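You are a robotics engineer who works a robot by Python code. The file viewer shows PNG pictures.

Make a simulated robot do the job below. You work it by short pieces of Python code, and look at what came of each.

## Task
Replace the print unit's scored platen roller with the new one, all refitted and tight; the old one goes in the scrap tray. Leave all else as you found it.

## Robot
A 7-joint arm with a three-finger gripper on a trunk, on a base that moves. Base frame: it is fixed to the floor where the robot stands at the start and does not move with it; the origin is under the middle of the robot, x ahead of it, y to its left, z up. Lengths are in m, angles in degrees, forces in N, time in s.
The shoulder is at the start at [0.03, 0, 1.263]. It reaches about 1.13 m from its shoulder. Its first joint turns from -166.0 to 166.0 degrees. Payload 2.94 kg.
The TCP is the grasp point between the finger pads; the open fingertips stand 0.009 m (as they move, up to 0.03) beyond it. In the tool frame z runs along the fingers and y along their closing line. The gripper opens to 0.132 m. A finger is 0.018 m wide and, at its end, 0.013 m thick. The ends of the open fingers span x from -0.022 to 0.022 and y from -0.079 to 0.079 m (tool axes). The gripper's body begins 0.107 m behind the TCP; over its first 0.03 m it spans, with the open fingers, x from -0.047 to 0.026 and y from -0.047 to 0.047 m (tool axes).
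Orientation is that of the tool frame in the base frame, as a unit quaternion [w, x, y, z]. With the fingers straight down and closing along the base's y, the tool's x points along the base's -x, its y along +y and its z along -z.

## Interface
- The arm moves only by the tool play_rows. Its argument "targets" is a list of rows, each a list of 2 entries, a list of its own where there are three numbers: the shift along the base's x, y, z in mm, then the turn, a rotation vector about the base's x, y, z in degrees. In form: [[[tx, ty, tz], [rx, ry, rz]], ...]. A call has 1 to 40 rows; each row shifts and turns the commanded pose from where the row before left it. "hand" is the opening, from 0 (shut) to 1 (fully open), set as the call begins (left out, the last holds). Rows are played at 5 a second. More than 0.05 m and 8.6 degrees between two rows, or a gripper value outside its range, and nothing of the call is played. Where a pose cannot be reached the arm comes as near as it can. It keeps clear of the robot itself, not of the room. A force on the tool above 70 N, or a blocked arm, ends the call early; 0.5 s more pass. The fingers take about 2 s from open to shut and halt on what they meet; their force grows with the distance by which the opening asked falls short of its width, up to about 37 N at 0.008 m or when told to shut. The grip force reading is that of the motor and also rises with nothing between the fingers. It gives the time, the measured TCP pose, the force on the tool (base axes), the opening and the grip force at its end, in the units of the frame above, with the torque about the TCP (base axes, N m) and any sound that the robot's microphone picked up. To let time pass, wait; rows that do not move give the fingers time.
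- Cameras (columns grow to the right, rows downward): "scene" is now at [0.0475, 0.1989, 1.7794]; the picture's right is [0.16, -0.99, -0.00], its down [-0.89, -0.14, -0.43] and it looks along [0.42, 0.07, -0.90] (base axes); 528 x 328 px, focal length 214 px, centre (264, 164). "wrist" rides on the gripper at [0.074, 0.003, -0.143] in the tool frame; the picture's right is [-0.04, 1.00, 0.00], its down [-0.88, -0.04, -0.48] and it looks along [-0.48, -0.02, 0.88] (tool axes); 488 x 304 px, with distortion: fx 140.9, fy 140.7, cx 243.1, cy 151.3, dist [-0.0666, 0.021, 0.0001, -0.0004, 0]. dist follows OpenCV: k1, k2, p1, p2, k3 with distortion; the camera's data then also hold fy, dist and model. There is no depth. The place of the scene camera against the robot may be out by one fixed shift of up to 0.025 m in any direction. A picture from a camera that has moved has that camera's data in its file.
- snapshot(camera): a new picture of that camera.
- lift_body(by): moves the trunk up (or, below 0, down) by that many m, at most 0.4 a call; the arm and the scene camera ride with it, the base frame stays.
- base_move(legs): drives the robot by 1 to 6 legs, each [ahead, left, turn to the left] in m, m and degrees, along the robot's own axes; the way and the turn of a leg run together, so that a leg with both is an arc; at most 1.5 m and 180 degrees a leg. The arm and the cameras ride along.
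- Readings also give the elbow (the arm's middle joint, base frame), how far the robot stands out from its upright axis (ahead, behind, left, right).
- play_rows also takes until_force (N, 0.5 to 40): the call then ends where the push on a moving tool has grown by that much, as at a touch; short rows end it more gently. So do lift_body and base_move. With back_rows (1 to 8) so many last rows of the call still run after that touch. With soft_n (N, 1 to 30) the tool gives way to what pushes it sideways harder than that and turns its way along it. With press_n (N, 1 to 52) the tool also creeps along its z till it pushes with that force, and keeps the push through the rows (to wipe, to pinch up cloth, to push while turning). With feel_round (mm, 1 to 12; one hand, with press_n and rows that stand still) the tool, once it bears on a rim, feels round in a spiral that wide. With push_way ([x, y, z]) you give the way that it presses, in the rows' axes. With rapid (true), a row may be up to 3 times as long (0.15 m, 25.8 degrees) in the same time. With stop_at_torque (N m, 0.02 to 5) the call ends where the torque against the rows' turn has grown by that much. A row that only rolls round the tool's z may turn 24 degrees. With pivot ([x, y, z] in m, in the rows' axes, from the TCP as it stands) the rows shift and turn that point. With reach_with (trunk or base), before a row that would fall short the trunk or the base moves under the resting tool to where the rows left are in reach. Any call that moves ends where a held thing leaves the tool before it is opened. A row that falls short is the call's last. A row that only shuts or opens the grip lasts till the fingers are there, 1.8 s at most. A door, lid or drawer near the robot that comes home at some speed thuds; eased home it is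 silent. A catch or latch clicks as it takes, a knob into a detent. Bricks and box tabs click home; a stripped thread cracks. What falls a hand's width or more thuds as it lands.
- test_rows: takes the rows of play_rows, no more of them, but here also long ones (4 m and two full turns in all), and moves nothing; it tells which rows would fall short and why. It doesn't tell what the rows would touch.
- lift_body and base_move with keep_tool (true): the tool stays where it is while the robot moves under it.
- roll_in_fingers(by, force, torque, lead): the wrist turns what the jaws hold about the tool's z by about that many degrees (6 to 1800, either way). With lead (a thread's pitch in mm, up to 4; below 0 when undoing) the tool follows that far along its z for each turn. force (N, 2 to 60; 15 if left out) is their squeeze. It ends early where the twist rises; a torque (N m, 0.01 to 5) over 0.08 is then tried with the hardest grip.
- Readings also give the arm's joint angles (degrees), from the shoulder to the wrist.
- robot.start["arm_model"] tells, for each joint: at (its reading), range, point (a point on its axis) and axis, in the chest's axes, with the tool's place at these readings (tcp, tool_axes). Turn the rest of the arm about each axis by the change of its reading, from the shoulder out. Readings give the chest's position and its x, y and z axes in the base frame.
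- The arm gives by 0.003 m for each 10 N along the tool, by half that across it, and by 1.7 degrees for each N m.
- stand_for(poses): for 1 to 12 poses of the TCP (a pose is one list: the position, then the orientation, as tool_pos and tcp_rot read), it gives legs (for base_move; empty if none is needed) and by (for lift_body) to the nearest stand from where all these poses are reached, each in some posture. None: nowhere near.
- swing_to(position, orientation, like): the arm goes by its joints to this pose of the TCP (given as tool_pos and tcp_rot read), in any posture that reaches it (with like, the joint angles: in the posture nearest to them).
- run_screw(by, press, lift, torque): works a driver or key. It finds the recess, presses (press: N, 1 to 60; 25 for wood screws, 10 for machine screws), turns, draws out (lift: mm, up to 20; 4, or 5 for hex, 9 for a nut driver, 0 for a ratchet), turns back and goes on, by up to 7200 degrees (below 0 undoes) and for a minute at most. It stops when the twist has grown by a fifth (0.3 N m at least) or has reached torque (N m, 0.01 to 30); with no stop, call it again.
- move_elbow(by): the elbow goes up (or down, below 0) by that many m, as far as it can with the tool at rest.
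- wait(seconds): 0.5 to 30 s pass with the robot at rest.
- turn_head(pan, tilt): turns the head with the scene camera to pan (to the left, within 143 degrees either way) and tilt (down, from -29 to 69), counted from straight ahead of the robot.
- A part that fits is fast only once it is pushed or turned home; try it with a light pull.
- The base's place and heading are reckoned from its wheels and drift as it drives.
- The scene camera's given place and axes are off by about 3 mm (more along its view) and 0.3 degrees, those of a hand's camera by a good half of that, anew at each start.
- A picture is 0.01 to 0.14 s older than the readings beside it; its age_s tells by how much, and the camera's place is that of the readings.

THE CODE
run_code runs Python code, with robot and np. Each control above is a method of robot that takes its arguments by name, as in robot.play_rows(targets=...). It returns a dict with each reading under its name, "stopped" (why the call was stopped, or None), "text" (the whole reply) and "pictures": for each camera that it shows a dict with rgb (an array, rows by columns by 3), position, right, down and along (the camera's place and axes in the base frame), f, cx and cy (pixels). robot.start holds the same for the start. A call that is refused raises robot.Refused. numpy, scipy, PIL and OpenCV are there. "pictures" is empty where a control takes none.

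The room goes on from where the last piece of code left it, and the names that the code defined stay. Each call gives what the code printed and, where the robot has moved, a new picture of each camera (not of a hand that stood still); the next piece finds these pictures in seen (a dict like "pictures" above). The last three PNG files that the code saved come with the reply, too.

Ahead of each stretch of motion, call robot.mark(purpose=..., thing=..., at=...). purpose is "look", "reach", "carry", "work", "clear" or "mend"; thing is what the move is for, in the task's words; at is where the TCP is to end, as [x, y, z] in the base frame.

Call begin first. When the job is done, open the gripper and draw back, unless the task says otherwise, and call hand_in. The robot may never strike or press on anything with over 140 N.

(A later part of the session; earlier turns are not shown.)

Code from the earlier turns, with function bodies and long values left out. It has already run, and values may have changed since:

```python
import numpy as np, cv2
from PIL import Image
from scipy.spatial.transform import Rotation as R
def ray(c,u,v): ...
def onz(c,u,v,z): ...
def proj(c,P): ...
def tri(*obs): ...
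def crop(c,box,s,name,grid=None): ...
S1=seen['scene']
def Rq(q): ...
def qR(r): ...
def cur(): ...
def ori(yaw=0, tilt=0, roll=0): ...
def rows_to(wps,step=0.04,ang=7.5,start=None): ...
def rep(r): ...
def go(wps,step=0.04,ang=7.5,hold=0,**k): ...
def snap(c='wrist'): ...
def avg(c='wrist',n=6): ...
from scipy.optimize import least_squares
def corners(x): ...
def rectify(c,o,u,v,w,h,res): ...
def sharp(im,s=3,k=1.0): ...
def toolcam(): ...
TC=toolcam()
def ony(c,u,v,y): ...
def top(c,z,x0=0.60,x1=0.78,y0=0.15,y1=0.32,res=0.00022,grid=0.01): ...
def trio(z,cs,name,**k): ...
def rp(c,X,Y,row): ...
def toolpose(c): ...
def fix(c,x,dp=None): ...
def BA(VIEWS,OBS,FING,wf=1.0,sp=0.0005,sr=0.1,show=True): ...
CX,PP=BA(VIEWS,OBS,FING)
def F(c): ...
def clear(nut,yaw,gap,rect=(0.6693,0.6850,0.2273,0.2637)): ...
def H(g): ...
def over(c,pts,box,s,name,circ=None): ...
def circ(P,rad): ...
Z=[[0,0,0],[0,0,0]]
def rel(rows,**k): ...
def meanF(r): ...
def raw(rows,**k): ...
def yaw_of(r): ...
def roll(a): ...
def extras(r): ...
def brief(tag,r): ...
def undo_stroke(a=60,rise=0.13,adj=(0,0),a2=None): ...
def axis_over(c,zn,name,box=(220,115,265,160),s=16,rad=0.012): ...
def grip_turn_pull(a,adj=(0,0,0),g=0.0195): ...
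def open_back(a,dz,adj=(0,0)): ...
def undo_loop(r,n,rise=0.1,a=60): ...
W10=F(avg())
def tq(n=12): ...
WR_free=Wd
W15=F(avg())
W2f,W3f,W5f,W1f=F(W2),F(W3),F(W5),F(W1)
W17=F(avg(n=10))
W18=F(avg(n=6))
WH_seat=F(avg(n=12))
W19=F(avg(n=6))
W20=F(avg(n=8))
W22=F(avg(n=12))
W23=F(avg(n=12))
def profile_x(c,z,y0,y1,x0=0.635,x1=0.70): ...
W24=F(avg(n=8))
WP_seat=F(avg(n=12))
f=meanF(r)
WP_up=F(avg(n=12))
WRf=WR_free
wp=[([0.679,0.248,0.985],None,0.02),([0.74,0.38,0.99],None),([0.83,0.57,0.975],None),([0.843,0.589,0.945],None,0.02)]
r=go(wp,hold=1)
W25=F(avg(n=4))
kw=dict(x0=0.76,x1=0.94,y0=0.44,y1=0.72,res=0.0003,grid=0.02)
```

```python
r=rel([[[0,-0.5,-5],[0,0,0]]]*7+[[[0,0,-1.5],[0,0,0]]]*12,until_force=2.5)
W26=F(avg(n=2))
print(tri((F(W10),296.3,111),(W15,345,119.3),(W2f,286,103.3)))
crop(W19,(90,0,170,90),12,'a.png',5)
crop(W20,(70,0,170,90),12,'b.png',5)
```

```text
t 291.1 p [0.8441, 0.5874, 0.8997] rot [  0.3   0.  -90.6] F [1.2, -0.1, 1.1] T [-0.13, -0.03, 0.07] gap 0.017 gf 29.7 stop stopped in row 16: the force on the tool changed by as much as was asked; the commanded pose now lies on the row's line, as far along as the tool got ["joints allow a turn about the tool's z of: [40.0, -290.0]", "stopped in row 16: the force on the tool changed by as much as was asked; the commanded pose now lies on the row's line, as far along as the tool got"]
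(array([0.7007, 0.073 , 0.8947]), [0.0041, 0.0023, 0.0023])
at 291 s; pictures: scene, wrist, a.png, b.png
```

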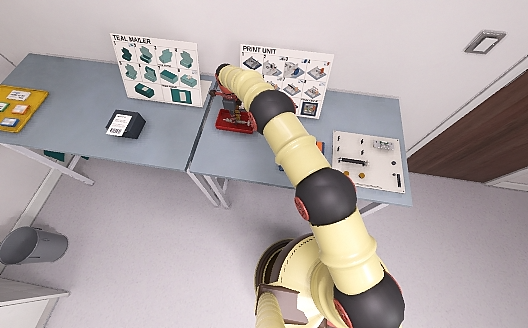

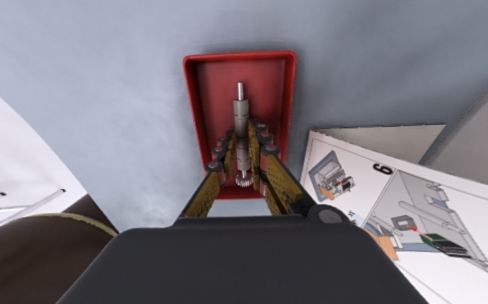

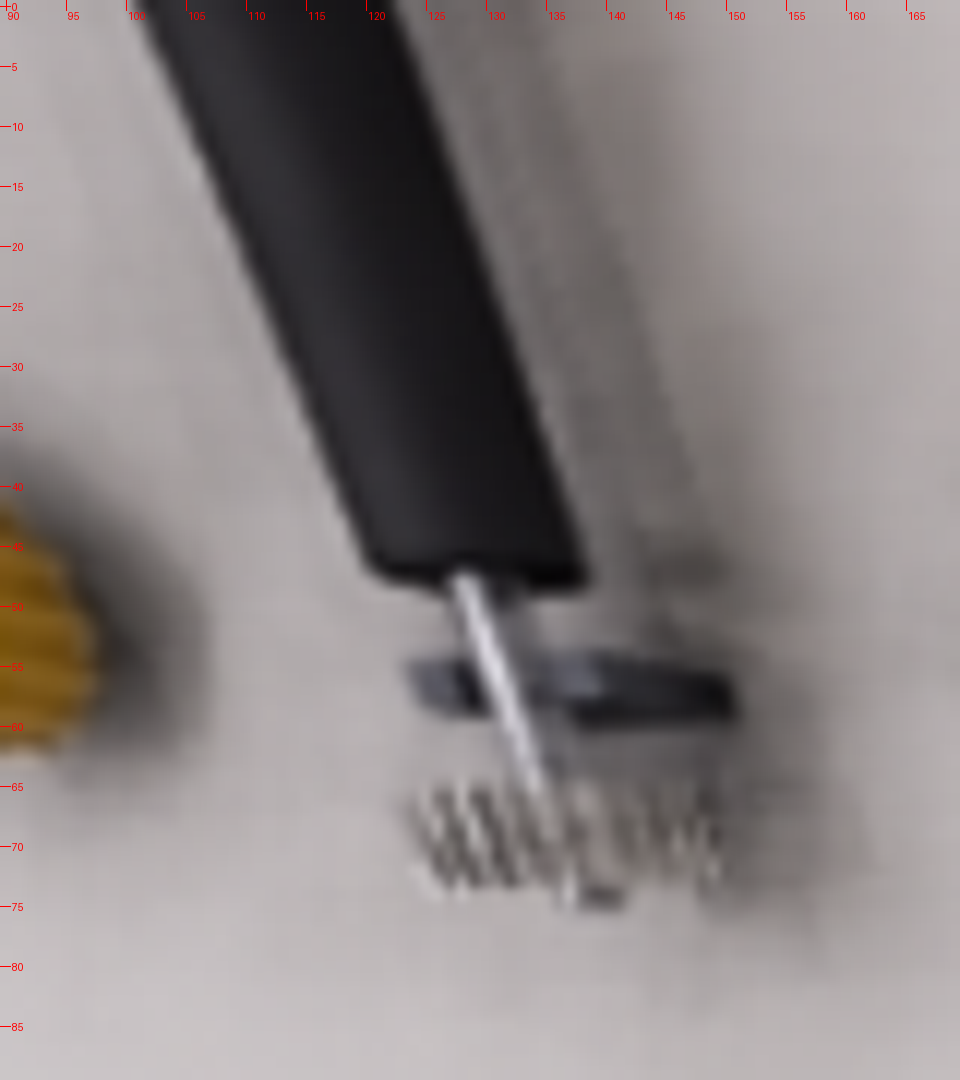

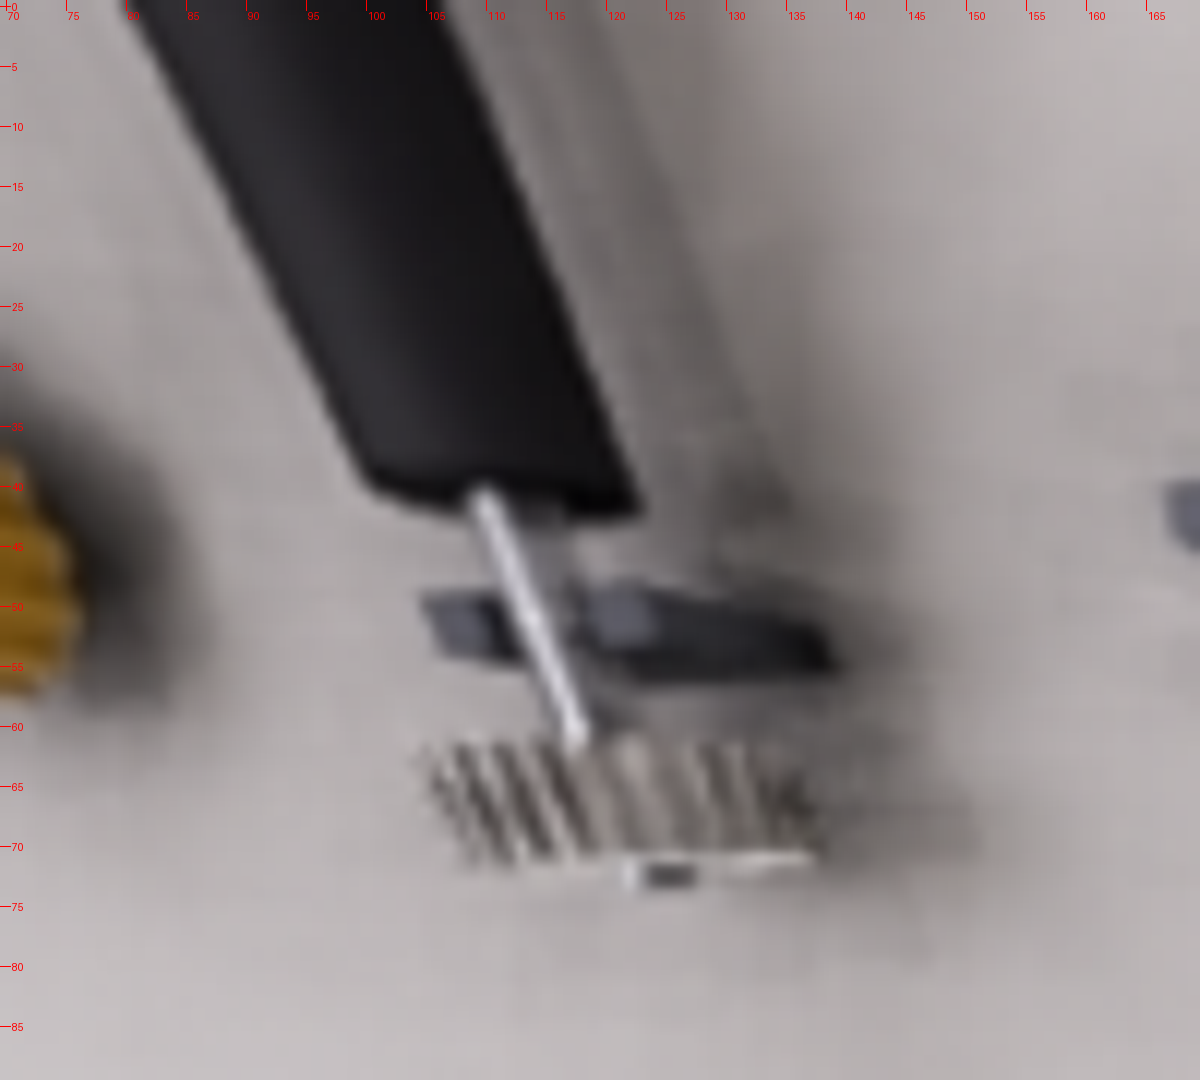

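```python
A_=tri((W10,296.3,111),(W15,345,119.3),(W2f,286,103.3));print('left end',A_)
B_=tri((W19,139,75),(W20,124.7,73),(W2f,200.8,105.3));print('right end',B_)
print('rubber right',tri((W19,129.5,47.8),(W20,111.5,41),(W2f,217.3,104.8)))
zc=(A_[0][2]+B_[0][2])/2
kw=dict(x0=0.68,x1=0.725,y0=-0.08,y1=0.10,res=0.00015)
Image.fromarray(np.vstack([top(c,zc,**kw) for c in (W2f,W10,W15,W19)])).save('a.png')
```

```text
left end (array([0.7015, 0.0749, 0.8901]), [0.0022, 0.0013, 0.0021])
right end (array([ 0.6985, -0.0646,  0.8822]), [0.0005, 0.0007, 0.0009])
rubber right (array([ 0.6987, -0.0376,  0.8824]), [0.0004, 0.0004, 0.0001])
at 291 s; pictures: a.png
```

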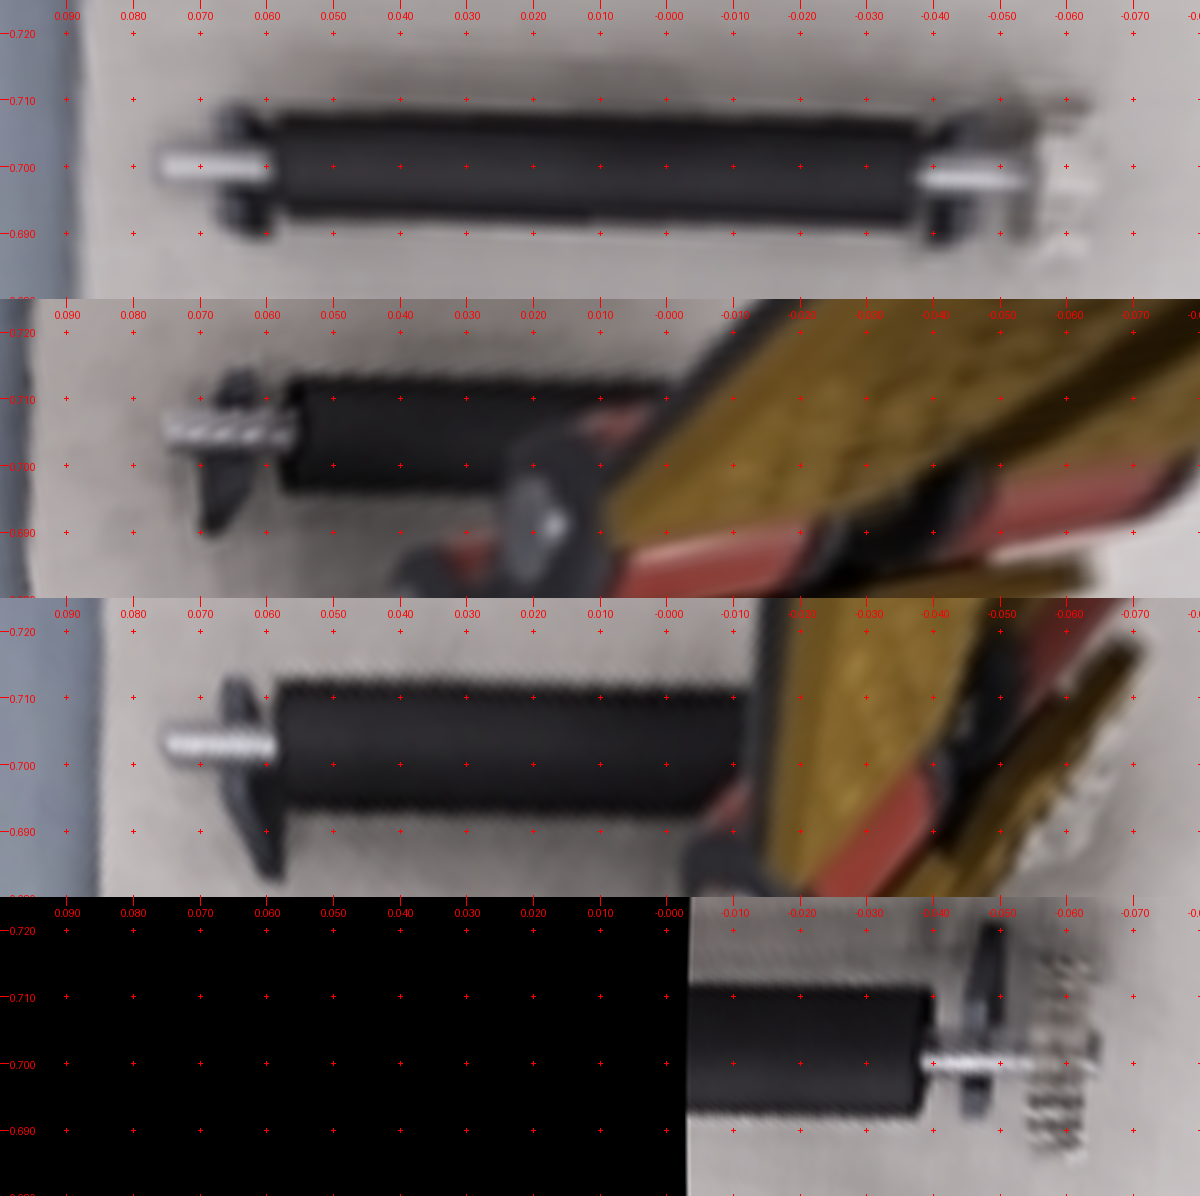

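```python
robot.mark(purpose="clear",thing="old platen roller",at=[0.844,0.587,0.95])
r=rel([Z,[[0,0,12],[0,0,0]],[[0,0,30],[0,0,0]]],hand=H(0.030))
W27=F(avg(n=3))
robot.mark(purpose="reach",thing="new platen roller",at=[0.701,0.012,0.910])
r=go([([0.82,0.53,0.985],None),([0.715,0.10,0.99],None,0.048),([0.701,0.02,0.965],None,0.03),([0.701,0.012,0.932],ori(yaw=-90.6),0.018)],hold=1)
W28=F(avg(n=12))
kw=dict(x0=0.675,x1=0.73,y0=-0.08,y1=0.10,res=0.00012)
Image.fromarray(top(W28,0.886,**kw)).save('a.png');print(W28['tp'],(W28['tR']*ori(yaw=-90.6).inv()).as_rotvec(degrees=True))
crop(W27,(150,20,340,230),4,'b.png')
```

```text
t 292.8 p [0.8442, 0.5849, 0.9436] rot [  0.1  -0.1 -90.6] F [-0.3, 0.3, 0.1] T [-0.03, 0.0, 0.03] gap 0.0302 gf 0.1 stop None ["joints allow a turn about the tool's z of: [40.0, -290.0]"]
t 296.9 p [0.6984, 0.0101, 0.9314] rot [  0.1   0.  -90.6] F [-0.6, 0.6, 0.0] T [0.01, 0.0, 0.04] gap 0.0302 gf 0.0 stop None ["joints allow a turn about the tool's z of: [90.0, -250.0]"]
[0.70057803 0.01137448 0.93277329] [ 0.12774631 -0.26847645 -0.07114201]
at 297 s; pictures: scene, wrist, a.png, b.png
```

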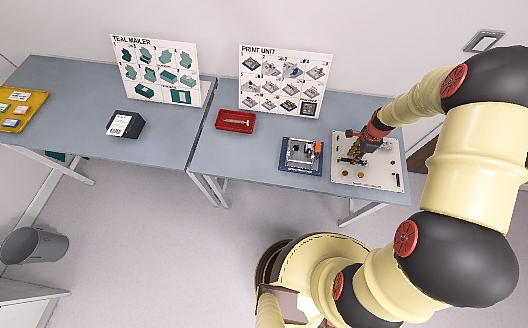

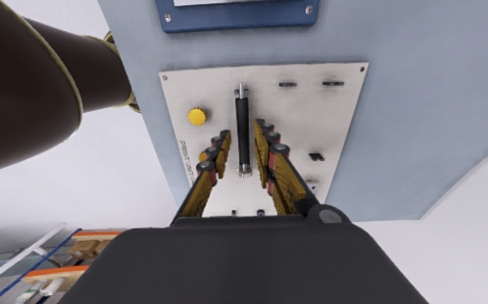

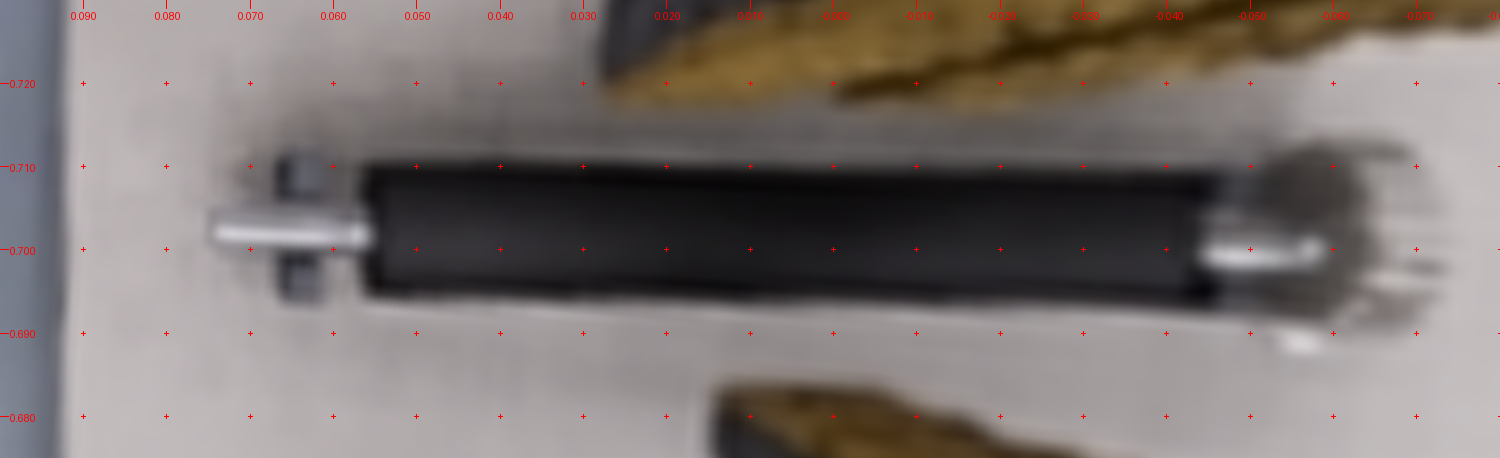

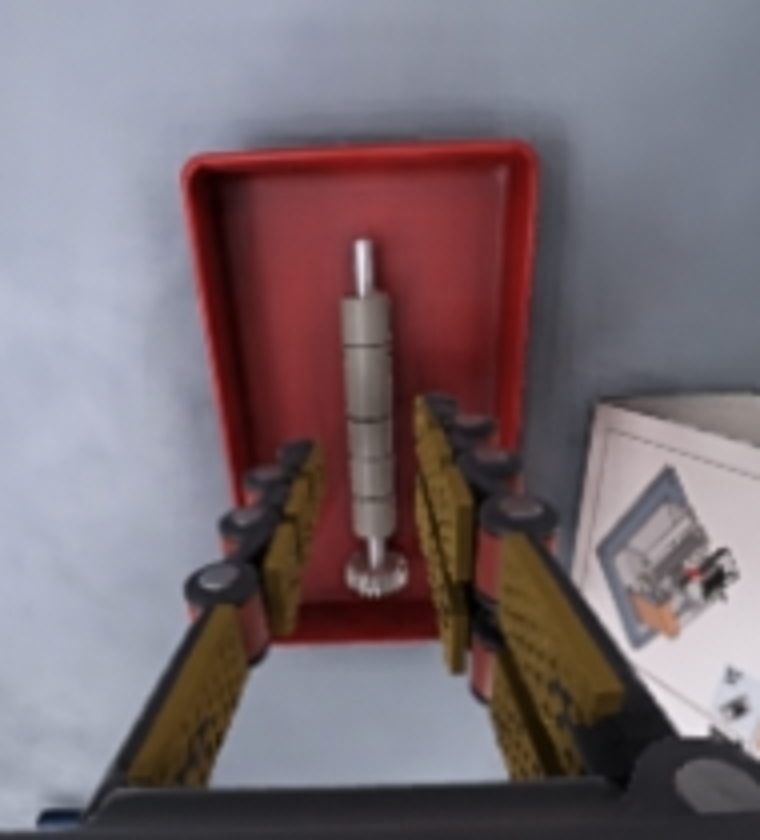

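```python
r=rel([[[1.5,-0.8,-7],[0,0,-0.1]],[[0,0,-6],[0,0,0]],[[0,0,-3],[0,0,0]],[[0,0,-3],[0,0,0]]],until_force=4,hand=H(0.024))
W29=F(avg(n=12))
TCf=fix(TC,CX)
def toolview(c,zt,x0=-0.09,x1=0.08,y0=-0.025,y1=0.025,res=0.00012):
    t=dict(TCf);t['rgb']=c['rgb']
    im=Image.fromarray(rectify(t,[x1,y1,zt],[-1,0,0],[0,-1,0],x1-x0,y1-y0,res))
    from PIL import ImageDraw
    d=ImageDraw.Draw(im)
    for x in np.arange(np.ceil(x0/.01)*.01,x1,.01):
        X=(x1-x)/res;d.text((X-10,2),'%d'%round(x*1000),fill=(255,0,0))
        for y in np.arange(np.ceil(y0/.01)*.01,y1,.01):
            Y=(y1-y)/res;d.line([X-3,Y,X+3,Y],fill=(255,0,0));d.line([X,Y-3,X,Y+3],fill=(255,0,0))
    return np.array(im)
Image.fromarray(np.vstack([toolview(c,0.0243) for c in (WP_seat,W26,W29)])).save('a.png')
```

```text
t 298.2 p [0.7029, 0.0119, 0.912] rot [  0.1   0.  -90.6] F [-0.6, 0.2, 0.5] T [0.01, -0.01, -0.01] gap 0.0239 gf 0.0 stop None ["joints allow a turn about the tool's z of: [90.0, -250.0]"]
at 298 s; pictures: scene, wrist, a.png
```

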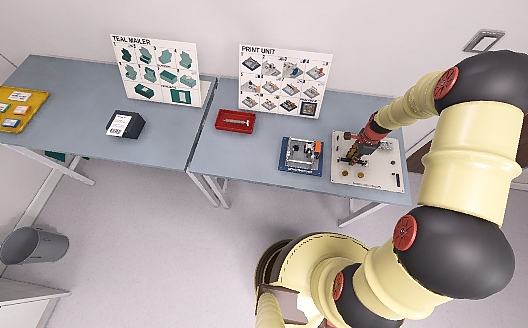

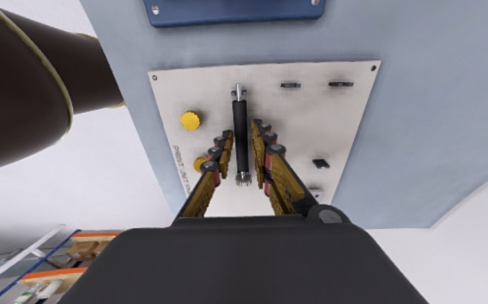

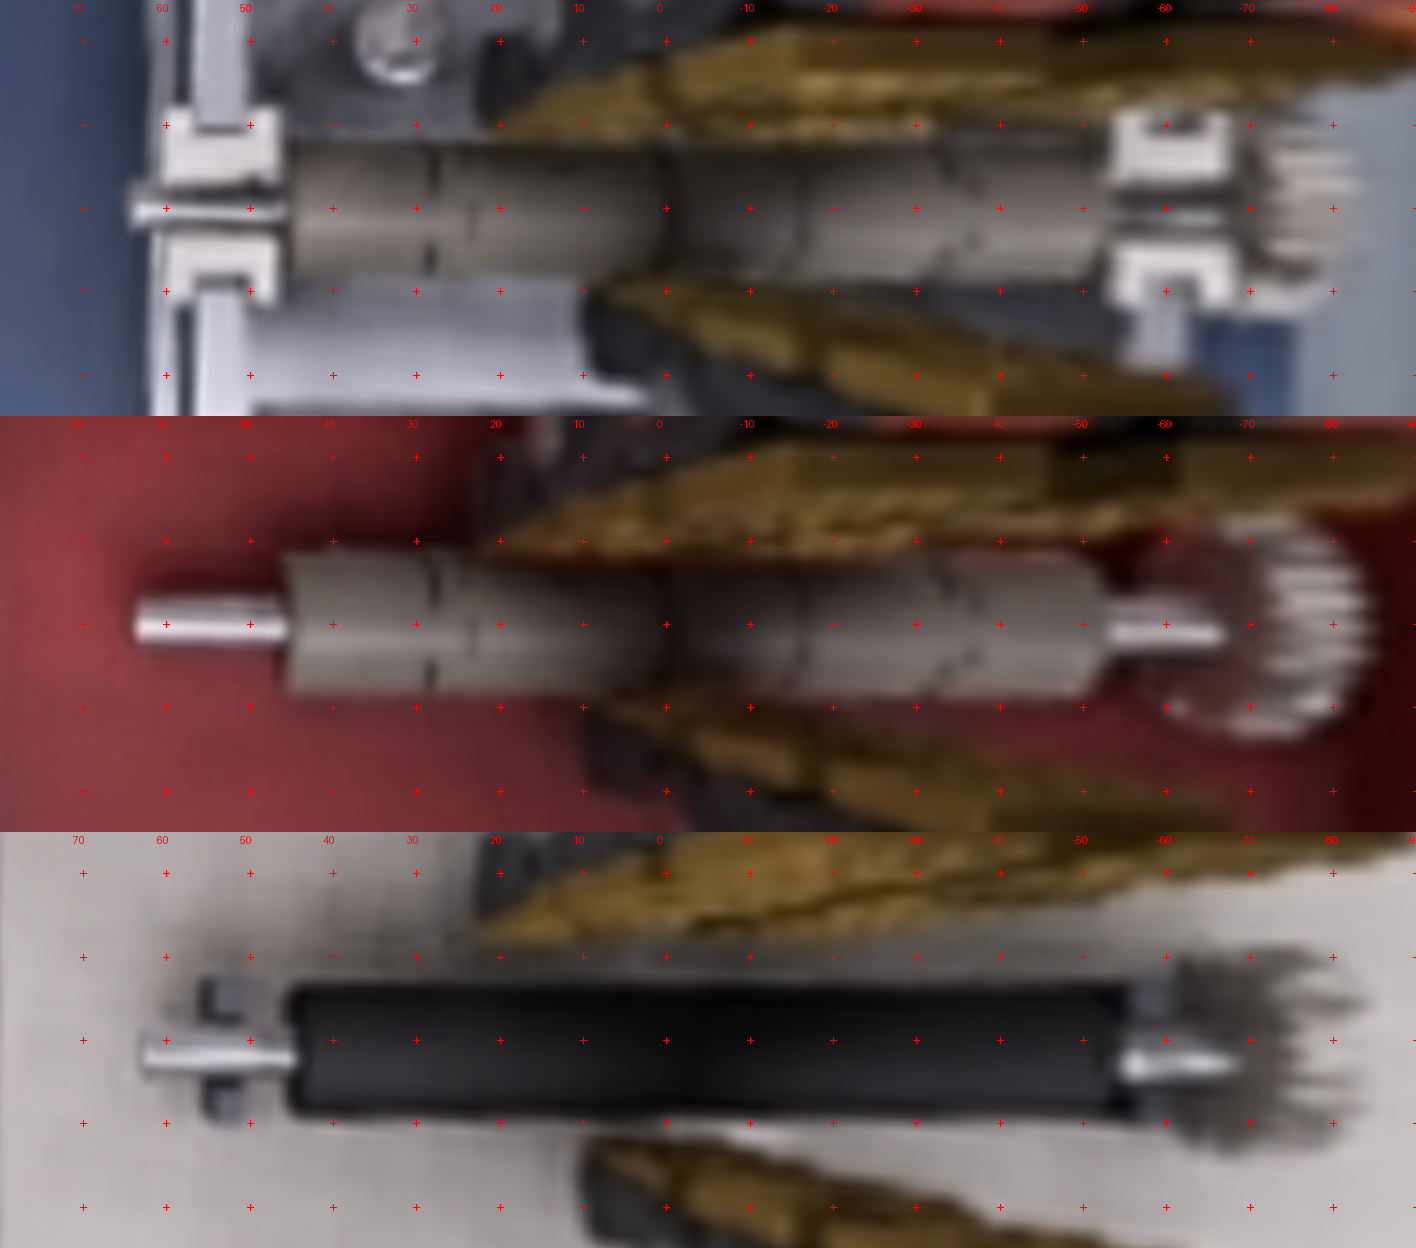

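```python
r=raw([[[-1.0,-0.4,0],[0,0,0]],Z,Z,Z,Z,Z],hand=H(0.009));brief('grip',r)
robot.mark(purpose="carry",thing="new platen roller",at=[0.6785,0.245,0.9355])
r=rel([[[0,0,4],[0,0,0]],[[0,0,8],[0,0,0]]],until_force=8)
if not r['stopped']:
    r=go([([0.701,0.015,0.96],None,0.025),([0.695,0.05,0.99],None,0.03),([0.68,0.22,0.99],None),([0.6785,0.2447,0.975],None,0.02),([0.6785,0.2447,0.956],ori(yaw=-90.7),0.01)],hold=1)
W30=F(avg(n=12));print(W30['tp'])
Image.fromarray(np.vstack([toolview(c,0.0243) for c in (WP_seat,WP_up,W30)])).save('a.png')
```

```text
grip t 299.7 [0.701, 0.0107, 0.9132] yaw -90.8 F [-0.19  0.15  0.03] T [0.01, 0.01, -0.02] gap 0.0167 gf 35.2 None []
t 300.7 p [0.7018, 0.0112, 0.922] rot [  0.    0.3 -90.6] F [0.9, -0.1, 0.5] T [0.02, 0.01, -0.01] gap 0.0167 gf 34.9 stop None ["joints allow a turn about the tool's z of: [90.0, -250.0]"]
t 303.7 p [0.6766, 0.2455, 0.9586] rot [  0.   -0.1 -90.5] F [0.0, 0.1, -1.1] T [0.05, -0.01, -0.01] gap 0.0167 gf 34.9 stop None ["joints allow a turn about the tool's z of: [60.0, -270.0]"]
[0.67739986 0.24538307 0.95891958]
at 304 s; pictures: scene, wrist, a.png
```

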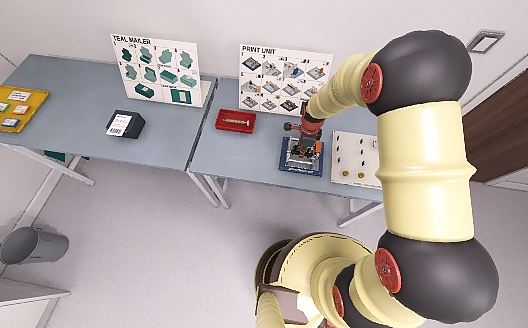

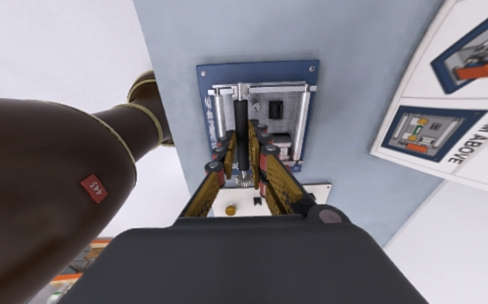

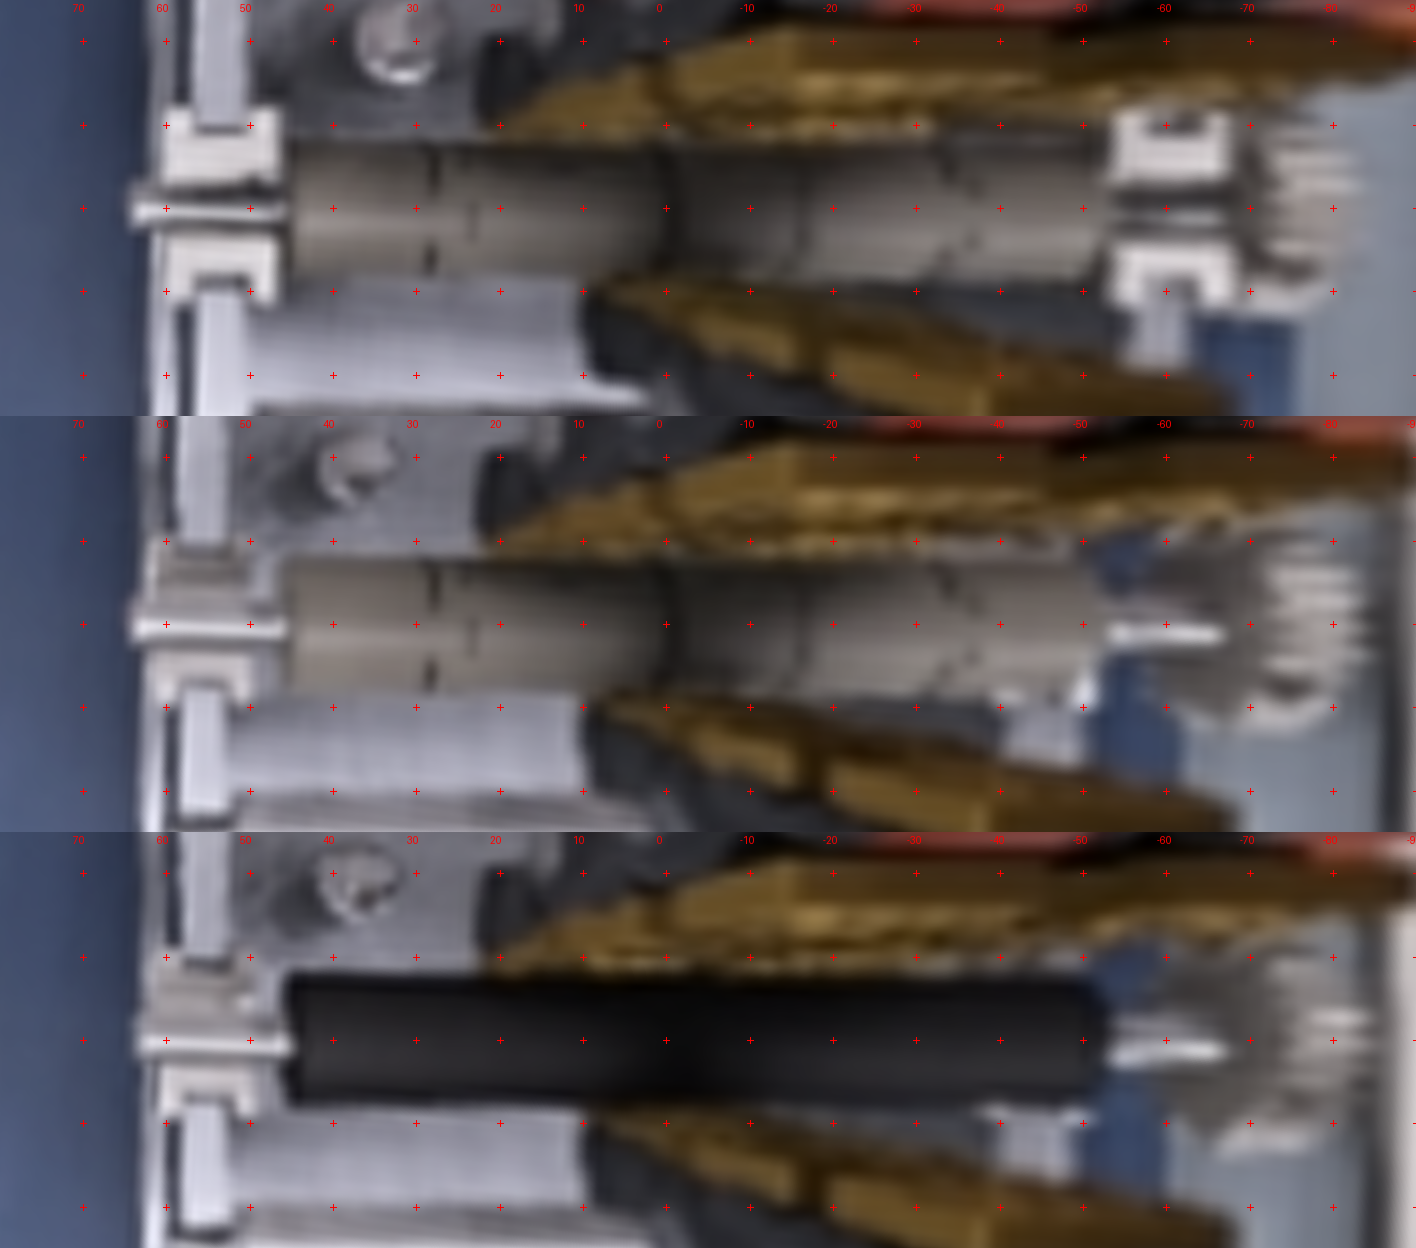

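```python
def gray(c):
    o=dict(c);o['rgb']=cv2.cvtColor(c['rgb'],cv2.COLOR_RGB2GRAY).astype(np.float32);return o
def match(ref,new,P,half=0.011,res=0.0003,srch=0.006):
    a=rectify(gray(ref),[P[0]-half,P[1]-half,P[2]],[1,0,0],[0,1,0],2*half,2*half,res)
    h2=half+srch
    b=rectify(gray(new),[P[0]-h2,P[1]-h2,P[2]],[1,0,0],[0,1,0],2*h2,2*h2,res)
    m=cv2.matchTemplate(b,a,cv2.TM_CCOEFF_NORMED);j,i=np.unravel_index(m.argmax(),m.shape)
    if not(0<i<m.shape[1]-1 and 0<j<m.shape[0]-1): return None,0
    di=(m[j,i-1]-m[j,i+1])/(2*(m[j,i-1]-2*m[j,i]+m[j,i+1]));dj=(m[j-1,i]-m[j+1,i])/(2*(m[j-1,i]-2*m[j,i]+m[j+1,i]))
    return np.array([P[0]+(i+di)*res-srch,P[1]+(j+dj)*res-srch,P[2]]),float(m[j,i])
def repose(c,d):
    o=dict(c);dR=R.from_rotvec(d[3:]);o['tp']=c['tp']+d[:3];o['tR']=dR*c['tR']
    o['position']=o['tp']+dR.apply(c['position']-c['tp'])
    for k in('right','down','along'): o[k]=dR.apply(c[k])
    return o
def align(ref,new,feats,show=True,minc=0.9):
    obs=[]
    for P in feats:
        P=np.array(P);Q,cc=match(ref,new,P[:3],half=P[3] if len(P)>3 else 0.011)
        if Q is not None and cc>minc: obs.append((P[:3],proj(new,Q)[0],cc))
    def res(d):
        c=repose(new,d)
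        return np.concatenate([(proj(c,P)[0]-uv)/0.15 for P,uv,_ in obs]+[d[:3]/0.003,d[3:]/np.radians([0.2,0.2,0.5])])
    s=least_squares(res,np.zeros(6),x_scale=1e-3,loss='soft_l1')
    c=repose(new,s.x)
    if show: print('n',len(obs),'of',len(feats),'d',(s.x[:3]*1000).round(1),np.degrees(s.x[3:]).round(2),'res px',(s.fun[:-6]*0.15).round(1))
    return c
UF=[(0.621,0.327,0.871,0.014),(0.787,0.326,0.871,0.014),(0.643,0.299,0.916,0.009),(0.759,0.299,0.916,0.009),(0.755,0.29,0.912,0.008),(0.627,0.28,0.871,0.009),(0.637,0.31,0.873,0.007),(0.768,0.31,0.873,0.007),(0.755,0.19,0.913,0.01),(0.785,0.145,0.871,0.012),(0.745,0.22,0.905,0.009),(0.737,0.283,0.893,0.008)]
def report(ref,new,feats=UF,**k):
    c=align(ref,new,feats,**k)
    print('hand - ref (mm)',((c['tp']-ref['tp'])*1000).round(1),'rot',(c['tR']*ref['tR'].inv()).as_rotvec(degrees=True).round(2));return c
c=report(WP_seat,WP_up);c=report(WP_seat,W30);c=report(WP_seat,W24)
Image.fromarray(top(WP_seat,0.916,x0=0.6,x1=0.81,y0=0.12,y1=0.35,res=0.00022)).save('a.png')
```

```text
n 11 of 12 d [ 1.6 -1.  -0.2] [-0.02 -0.01 -0.04] res px [-0.   0.1 -0.  -0.1  0.2 -0.1 -0.2 -0.1  0.3  0.  -0.1  0.1  0.  -0.
  1.4  0.1 -0.2 -0.1  0.   0.2 -0.2 -0.1]
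hand - ref (mm) [-0.6 -0.6 20.6] rot [ 0.11 -0.09 -0.04]
n 10 of 12 d [ 1.  -0.3 -0.5] [ 0.07  0.09 -0.06] res px [ 0.  -0.   0.  -0.   0.2  0.1 -0.3 -0.   0.3  0.1 -0.1 -0.1 -0.  -0.
  0.  -0.   0.   0.2 -0.1 -0.1]
hand - ref (mm) [-0.8  0.2 23.2] rot [-0.22 -0.03  0.08]
n 10 of 12 d [ 0.9  0.8 -1.2] [ 0.12 -0.05 -0.06] res px [-0.   0.  -0.  -0.1 -0.   0.1 -0.  -0.1  0.   0.1  0.   0.1  0.1 -0.1
 -0.1  0.  -0.9 -0.   0.2 -0. ]
hand - ref (mm) [ 1.  -0.5 -0.2] rot [ 0.13 -0.11 -0.03]
at 304 s; pictures: a.png
```

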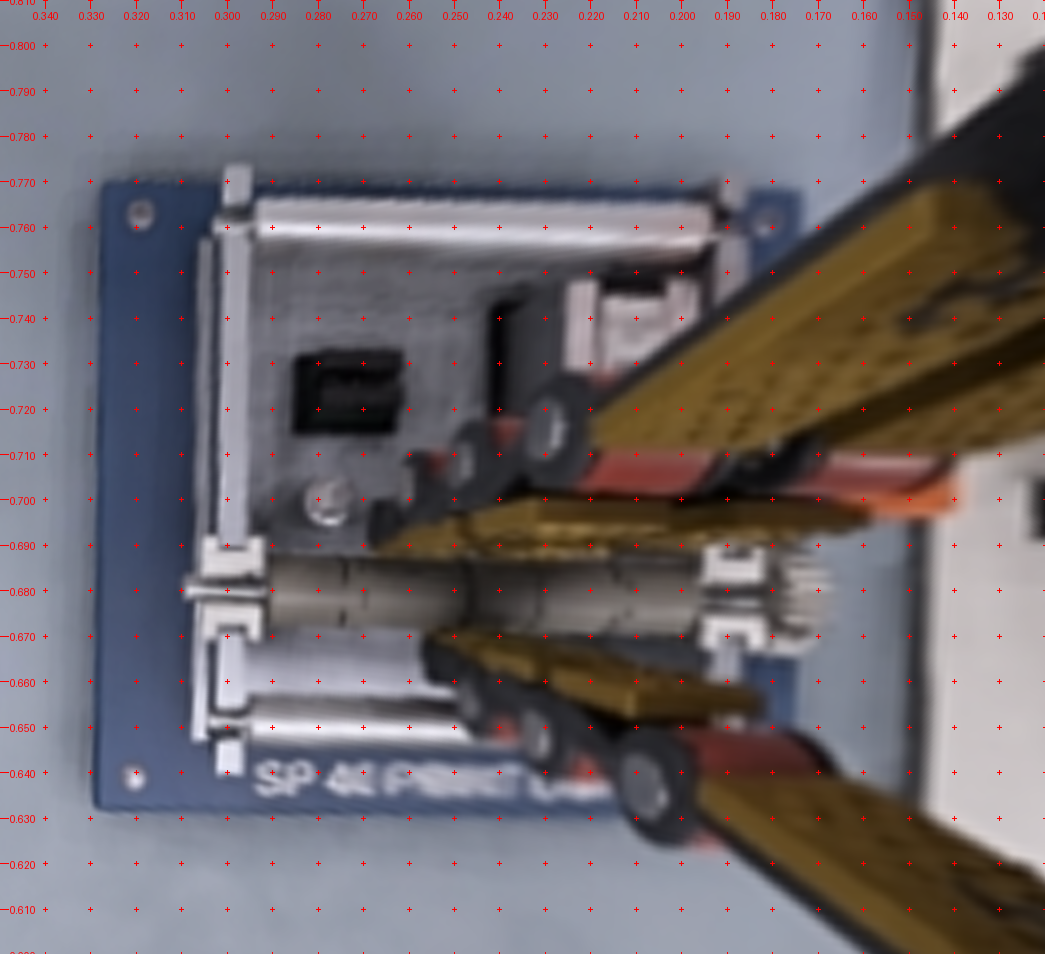

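```python
r=rel([[[0.8,0,-3],[0.1,0,0]],[[0,0,-3],[0,0,0]],[[0,0,-2],[0,0,0]],[[0,0,-1.5],[0,0,0]]],until_force=3)
W31=F(avg(n=10));c=report(WP_seat,W31)
Image.fromarray(np.vstack([toolview(c,0.0243) for c in (WP_seat,W31)])).save('a.png')
```

```text
t 304.9 p [0.6786, 0.245, 0.9497] rot [  0.   -0.1 -90.5] F [0.6, -0.1, -0.4] T [0.04, 0.01, 0.01] gap 0.0167 gf 34.7 stop None ["joints allow a turn about the tool's z of: [60.0, -270.0]"]
n 11 of 12 d [ 0.1 -0.6 -1.4] [ 0.07  0.16 -0.05] res px [-0.  -0.1  0.1 -0.1  0.1  0.1 -0.1 -0.1  0.1  0.  -0.   0.1 -0.  -0.1
 -0.9  0.1  0.1 -0.1 -0.1  0.2 -0.   0.1]
hand - ref (mm) [-0.1 -0.4 13.7] rot [-0.28  0.07  0.1 ]
at 305 s; pictures: scene, wrist, a.png
```

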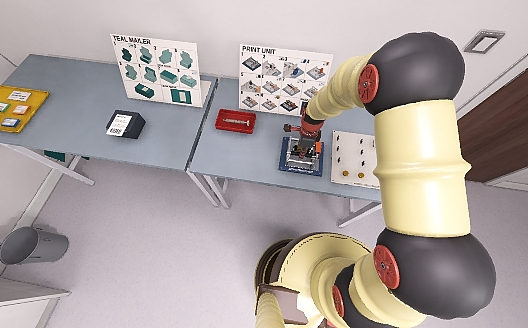

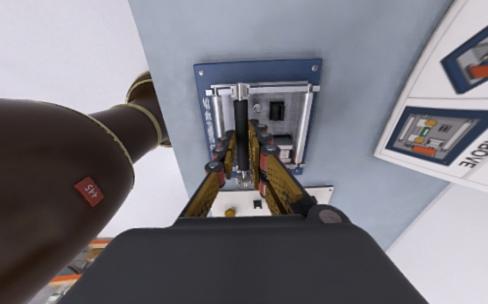

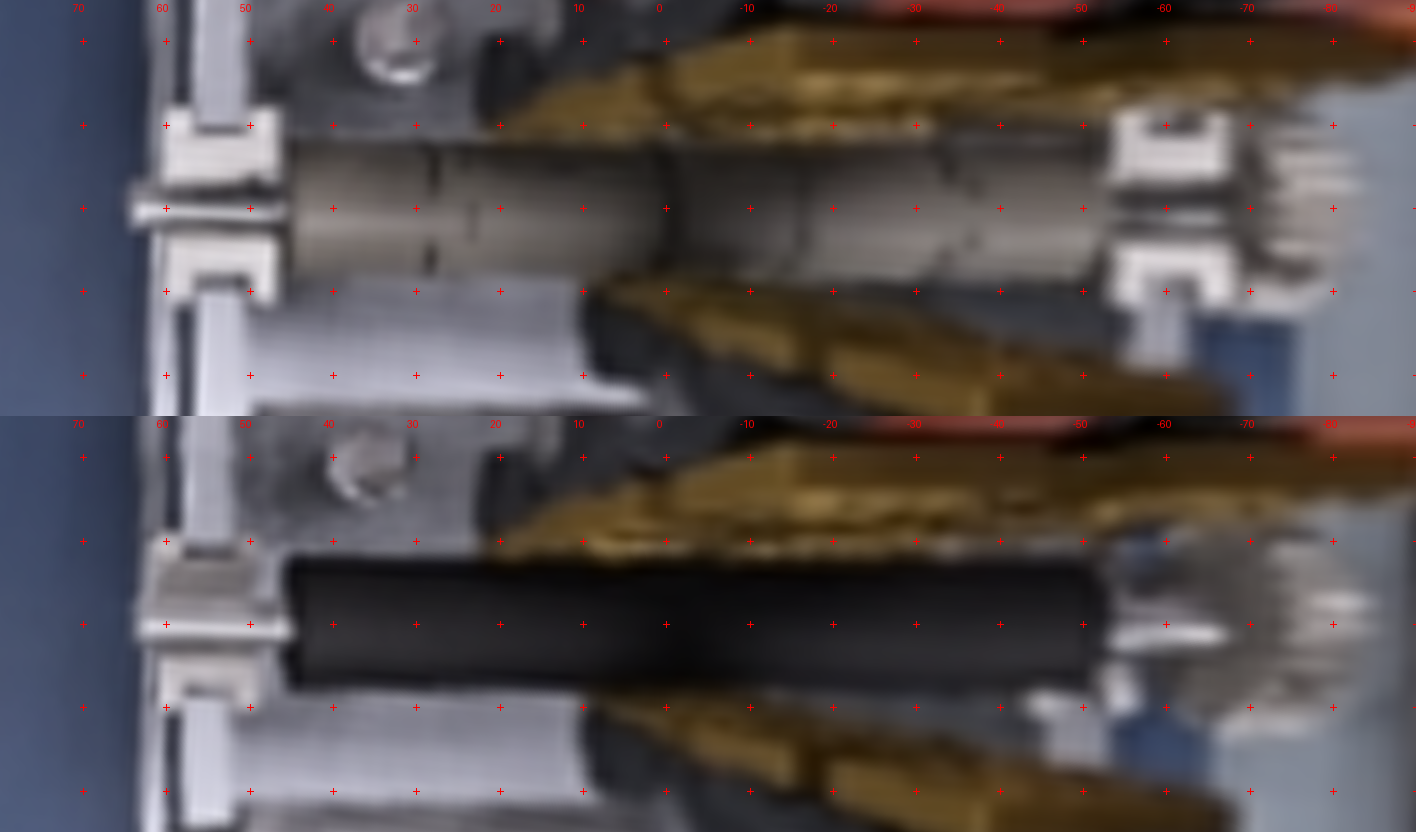

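```python
r=rel([[[0,0.5,-1.2],[0,0,0]]]+[[[0,0,-1.2],[0,0,0]]]*14,until_force=4)
W32=F(avg(n=10));c=report(WP_seat,W32)
Image.fromarray(np.vstack([toolview(c,0.0243) for c in (WP_seat,W32)])).save('a.png')
```

```text
t 308.1 p [0.6789, 0.2453, 0.9339] rot [  0.1  -0.1 -90.5] F [0.5, -1.0, 0.7] T [0.01, -0.01, 0.01] gap 0.0167 gf 35.1 stop stopped in row 14: the force on the tool changed by as much as was asked; the commanded pose now lies on the row's line, as far along as the tool got ["joints allow a turn about the tool's z of: [60.0, -270.0]", "stopped in row 14: the force on the tool changed by as much as was asked; the commanded pose now lies on the row's line, as far along as the tool got"]
n 11 of 12 d [ 0.7 -0.6 -0.1] [ 0.13  0.06 -0.02] res px [-0.  -0.  -0.   0.1 -0.1  0.  -0.  -0.   0.  -0.  -0.   0.   0.1 -0.1
 -0.1  0.1  0.  -0.1  0.1 -0.1  0.   0.1]
hand - ref (mm) [ 0.8  0.5 -1. ] rot [-0.2  -0.04  0.14]
at 308 s; pictures: scene, wrist, a.png
```

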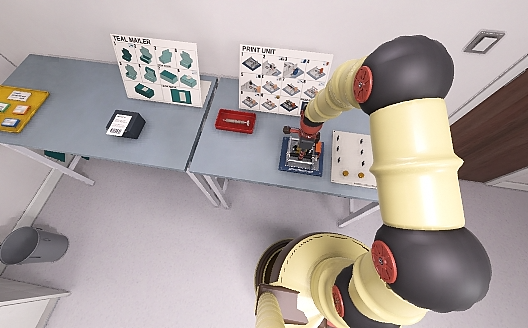

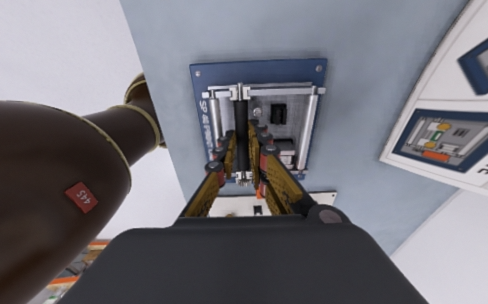

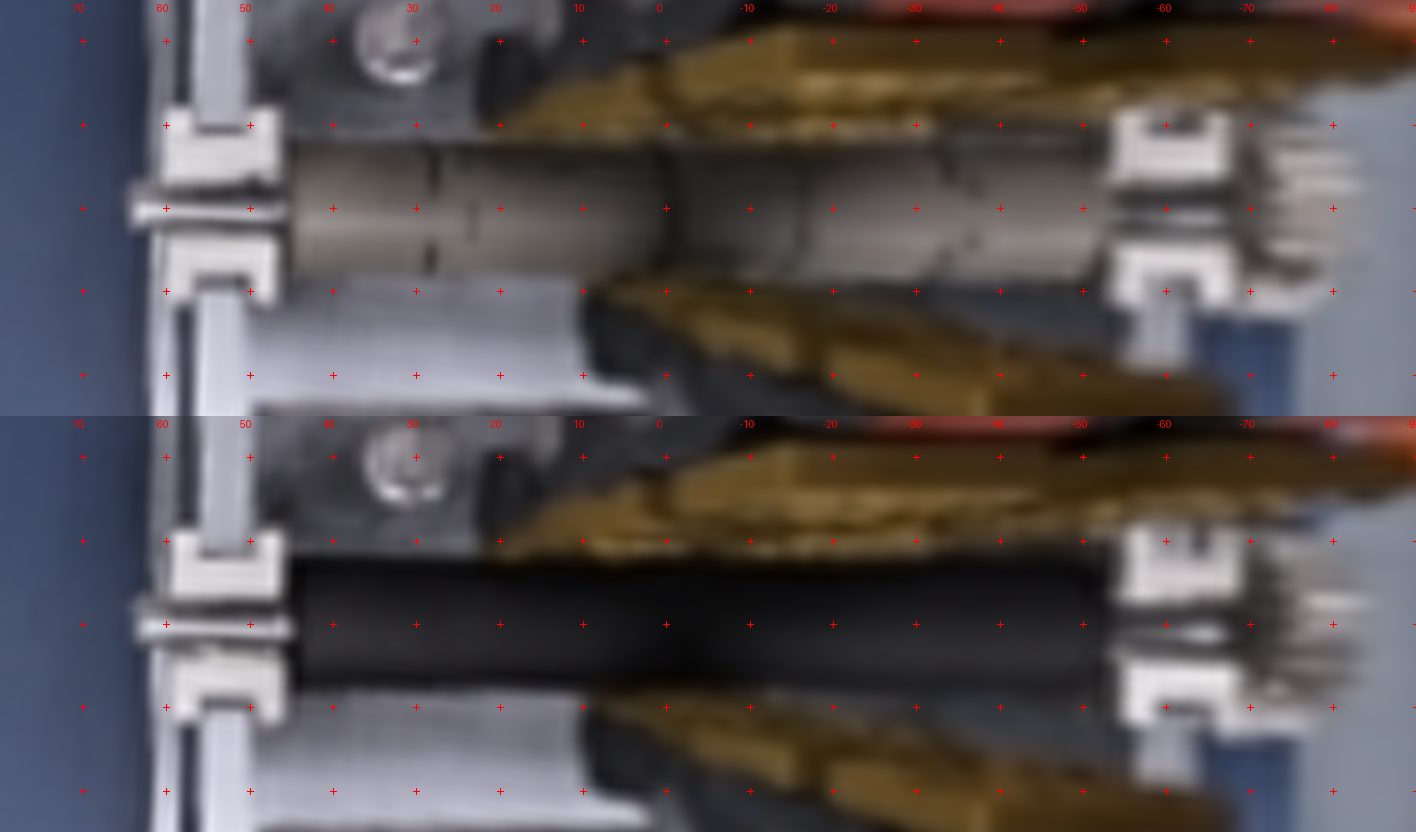

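```python
robot.mark(purpose="work",thing="new platen roller (press home)",at=[0.679,0.245,0.934])
r=raw([[[0,0,-1.5],[0,0,0]],[[0,0,-1.5],[0,0,0]],Z,Z,Z]);brief('press',r)
W33=F(avg(n=10));c=report(WP_seat,W33)
Image.fromarray(np.vstack([toolview(c,0.0243) for c in (W32,W33)])).save('a.png')
```

```text
press t 309.2 [0.6787, 0.2458, 0.9337] yaw -90.6 F [-1.39 -0.27  6.71] T [0.07, 0.05, -0.04] gap 0.0167 gf 35.2 None []
n 12 of 12 d [ 0.6 -0.6 -0.1] [ 0.17 -0.01 -0.06] res px [-0.1 -0.  -0.1  0.   0.   0.1 -0.1  0.   0.  -0.1 -0.   0.   0.2 -0.2
  0.6 -0.1 -0.1  0.1  0.  -0.1  0.1 -0.   0.   0.1]
hand - ref (mm) [ 0.5  1.  -1.1] rot [-0.09 -0.09  0.06]
at 309 s; pictures: scene, wrist, a.png
```

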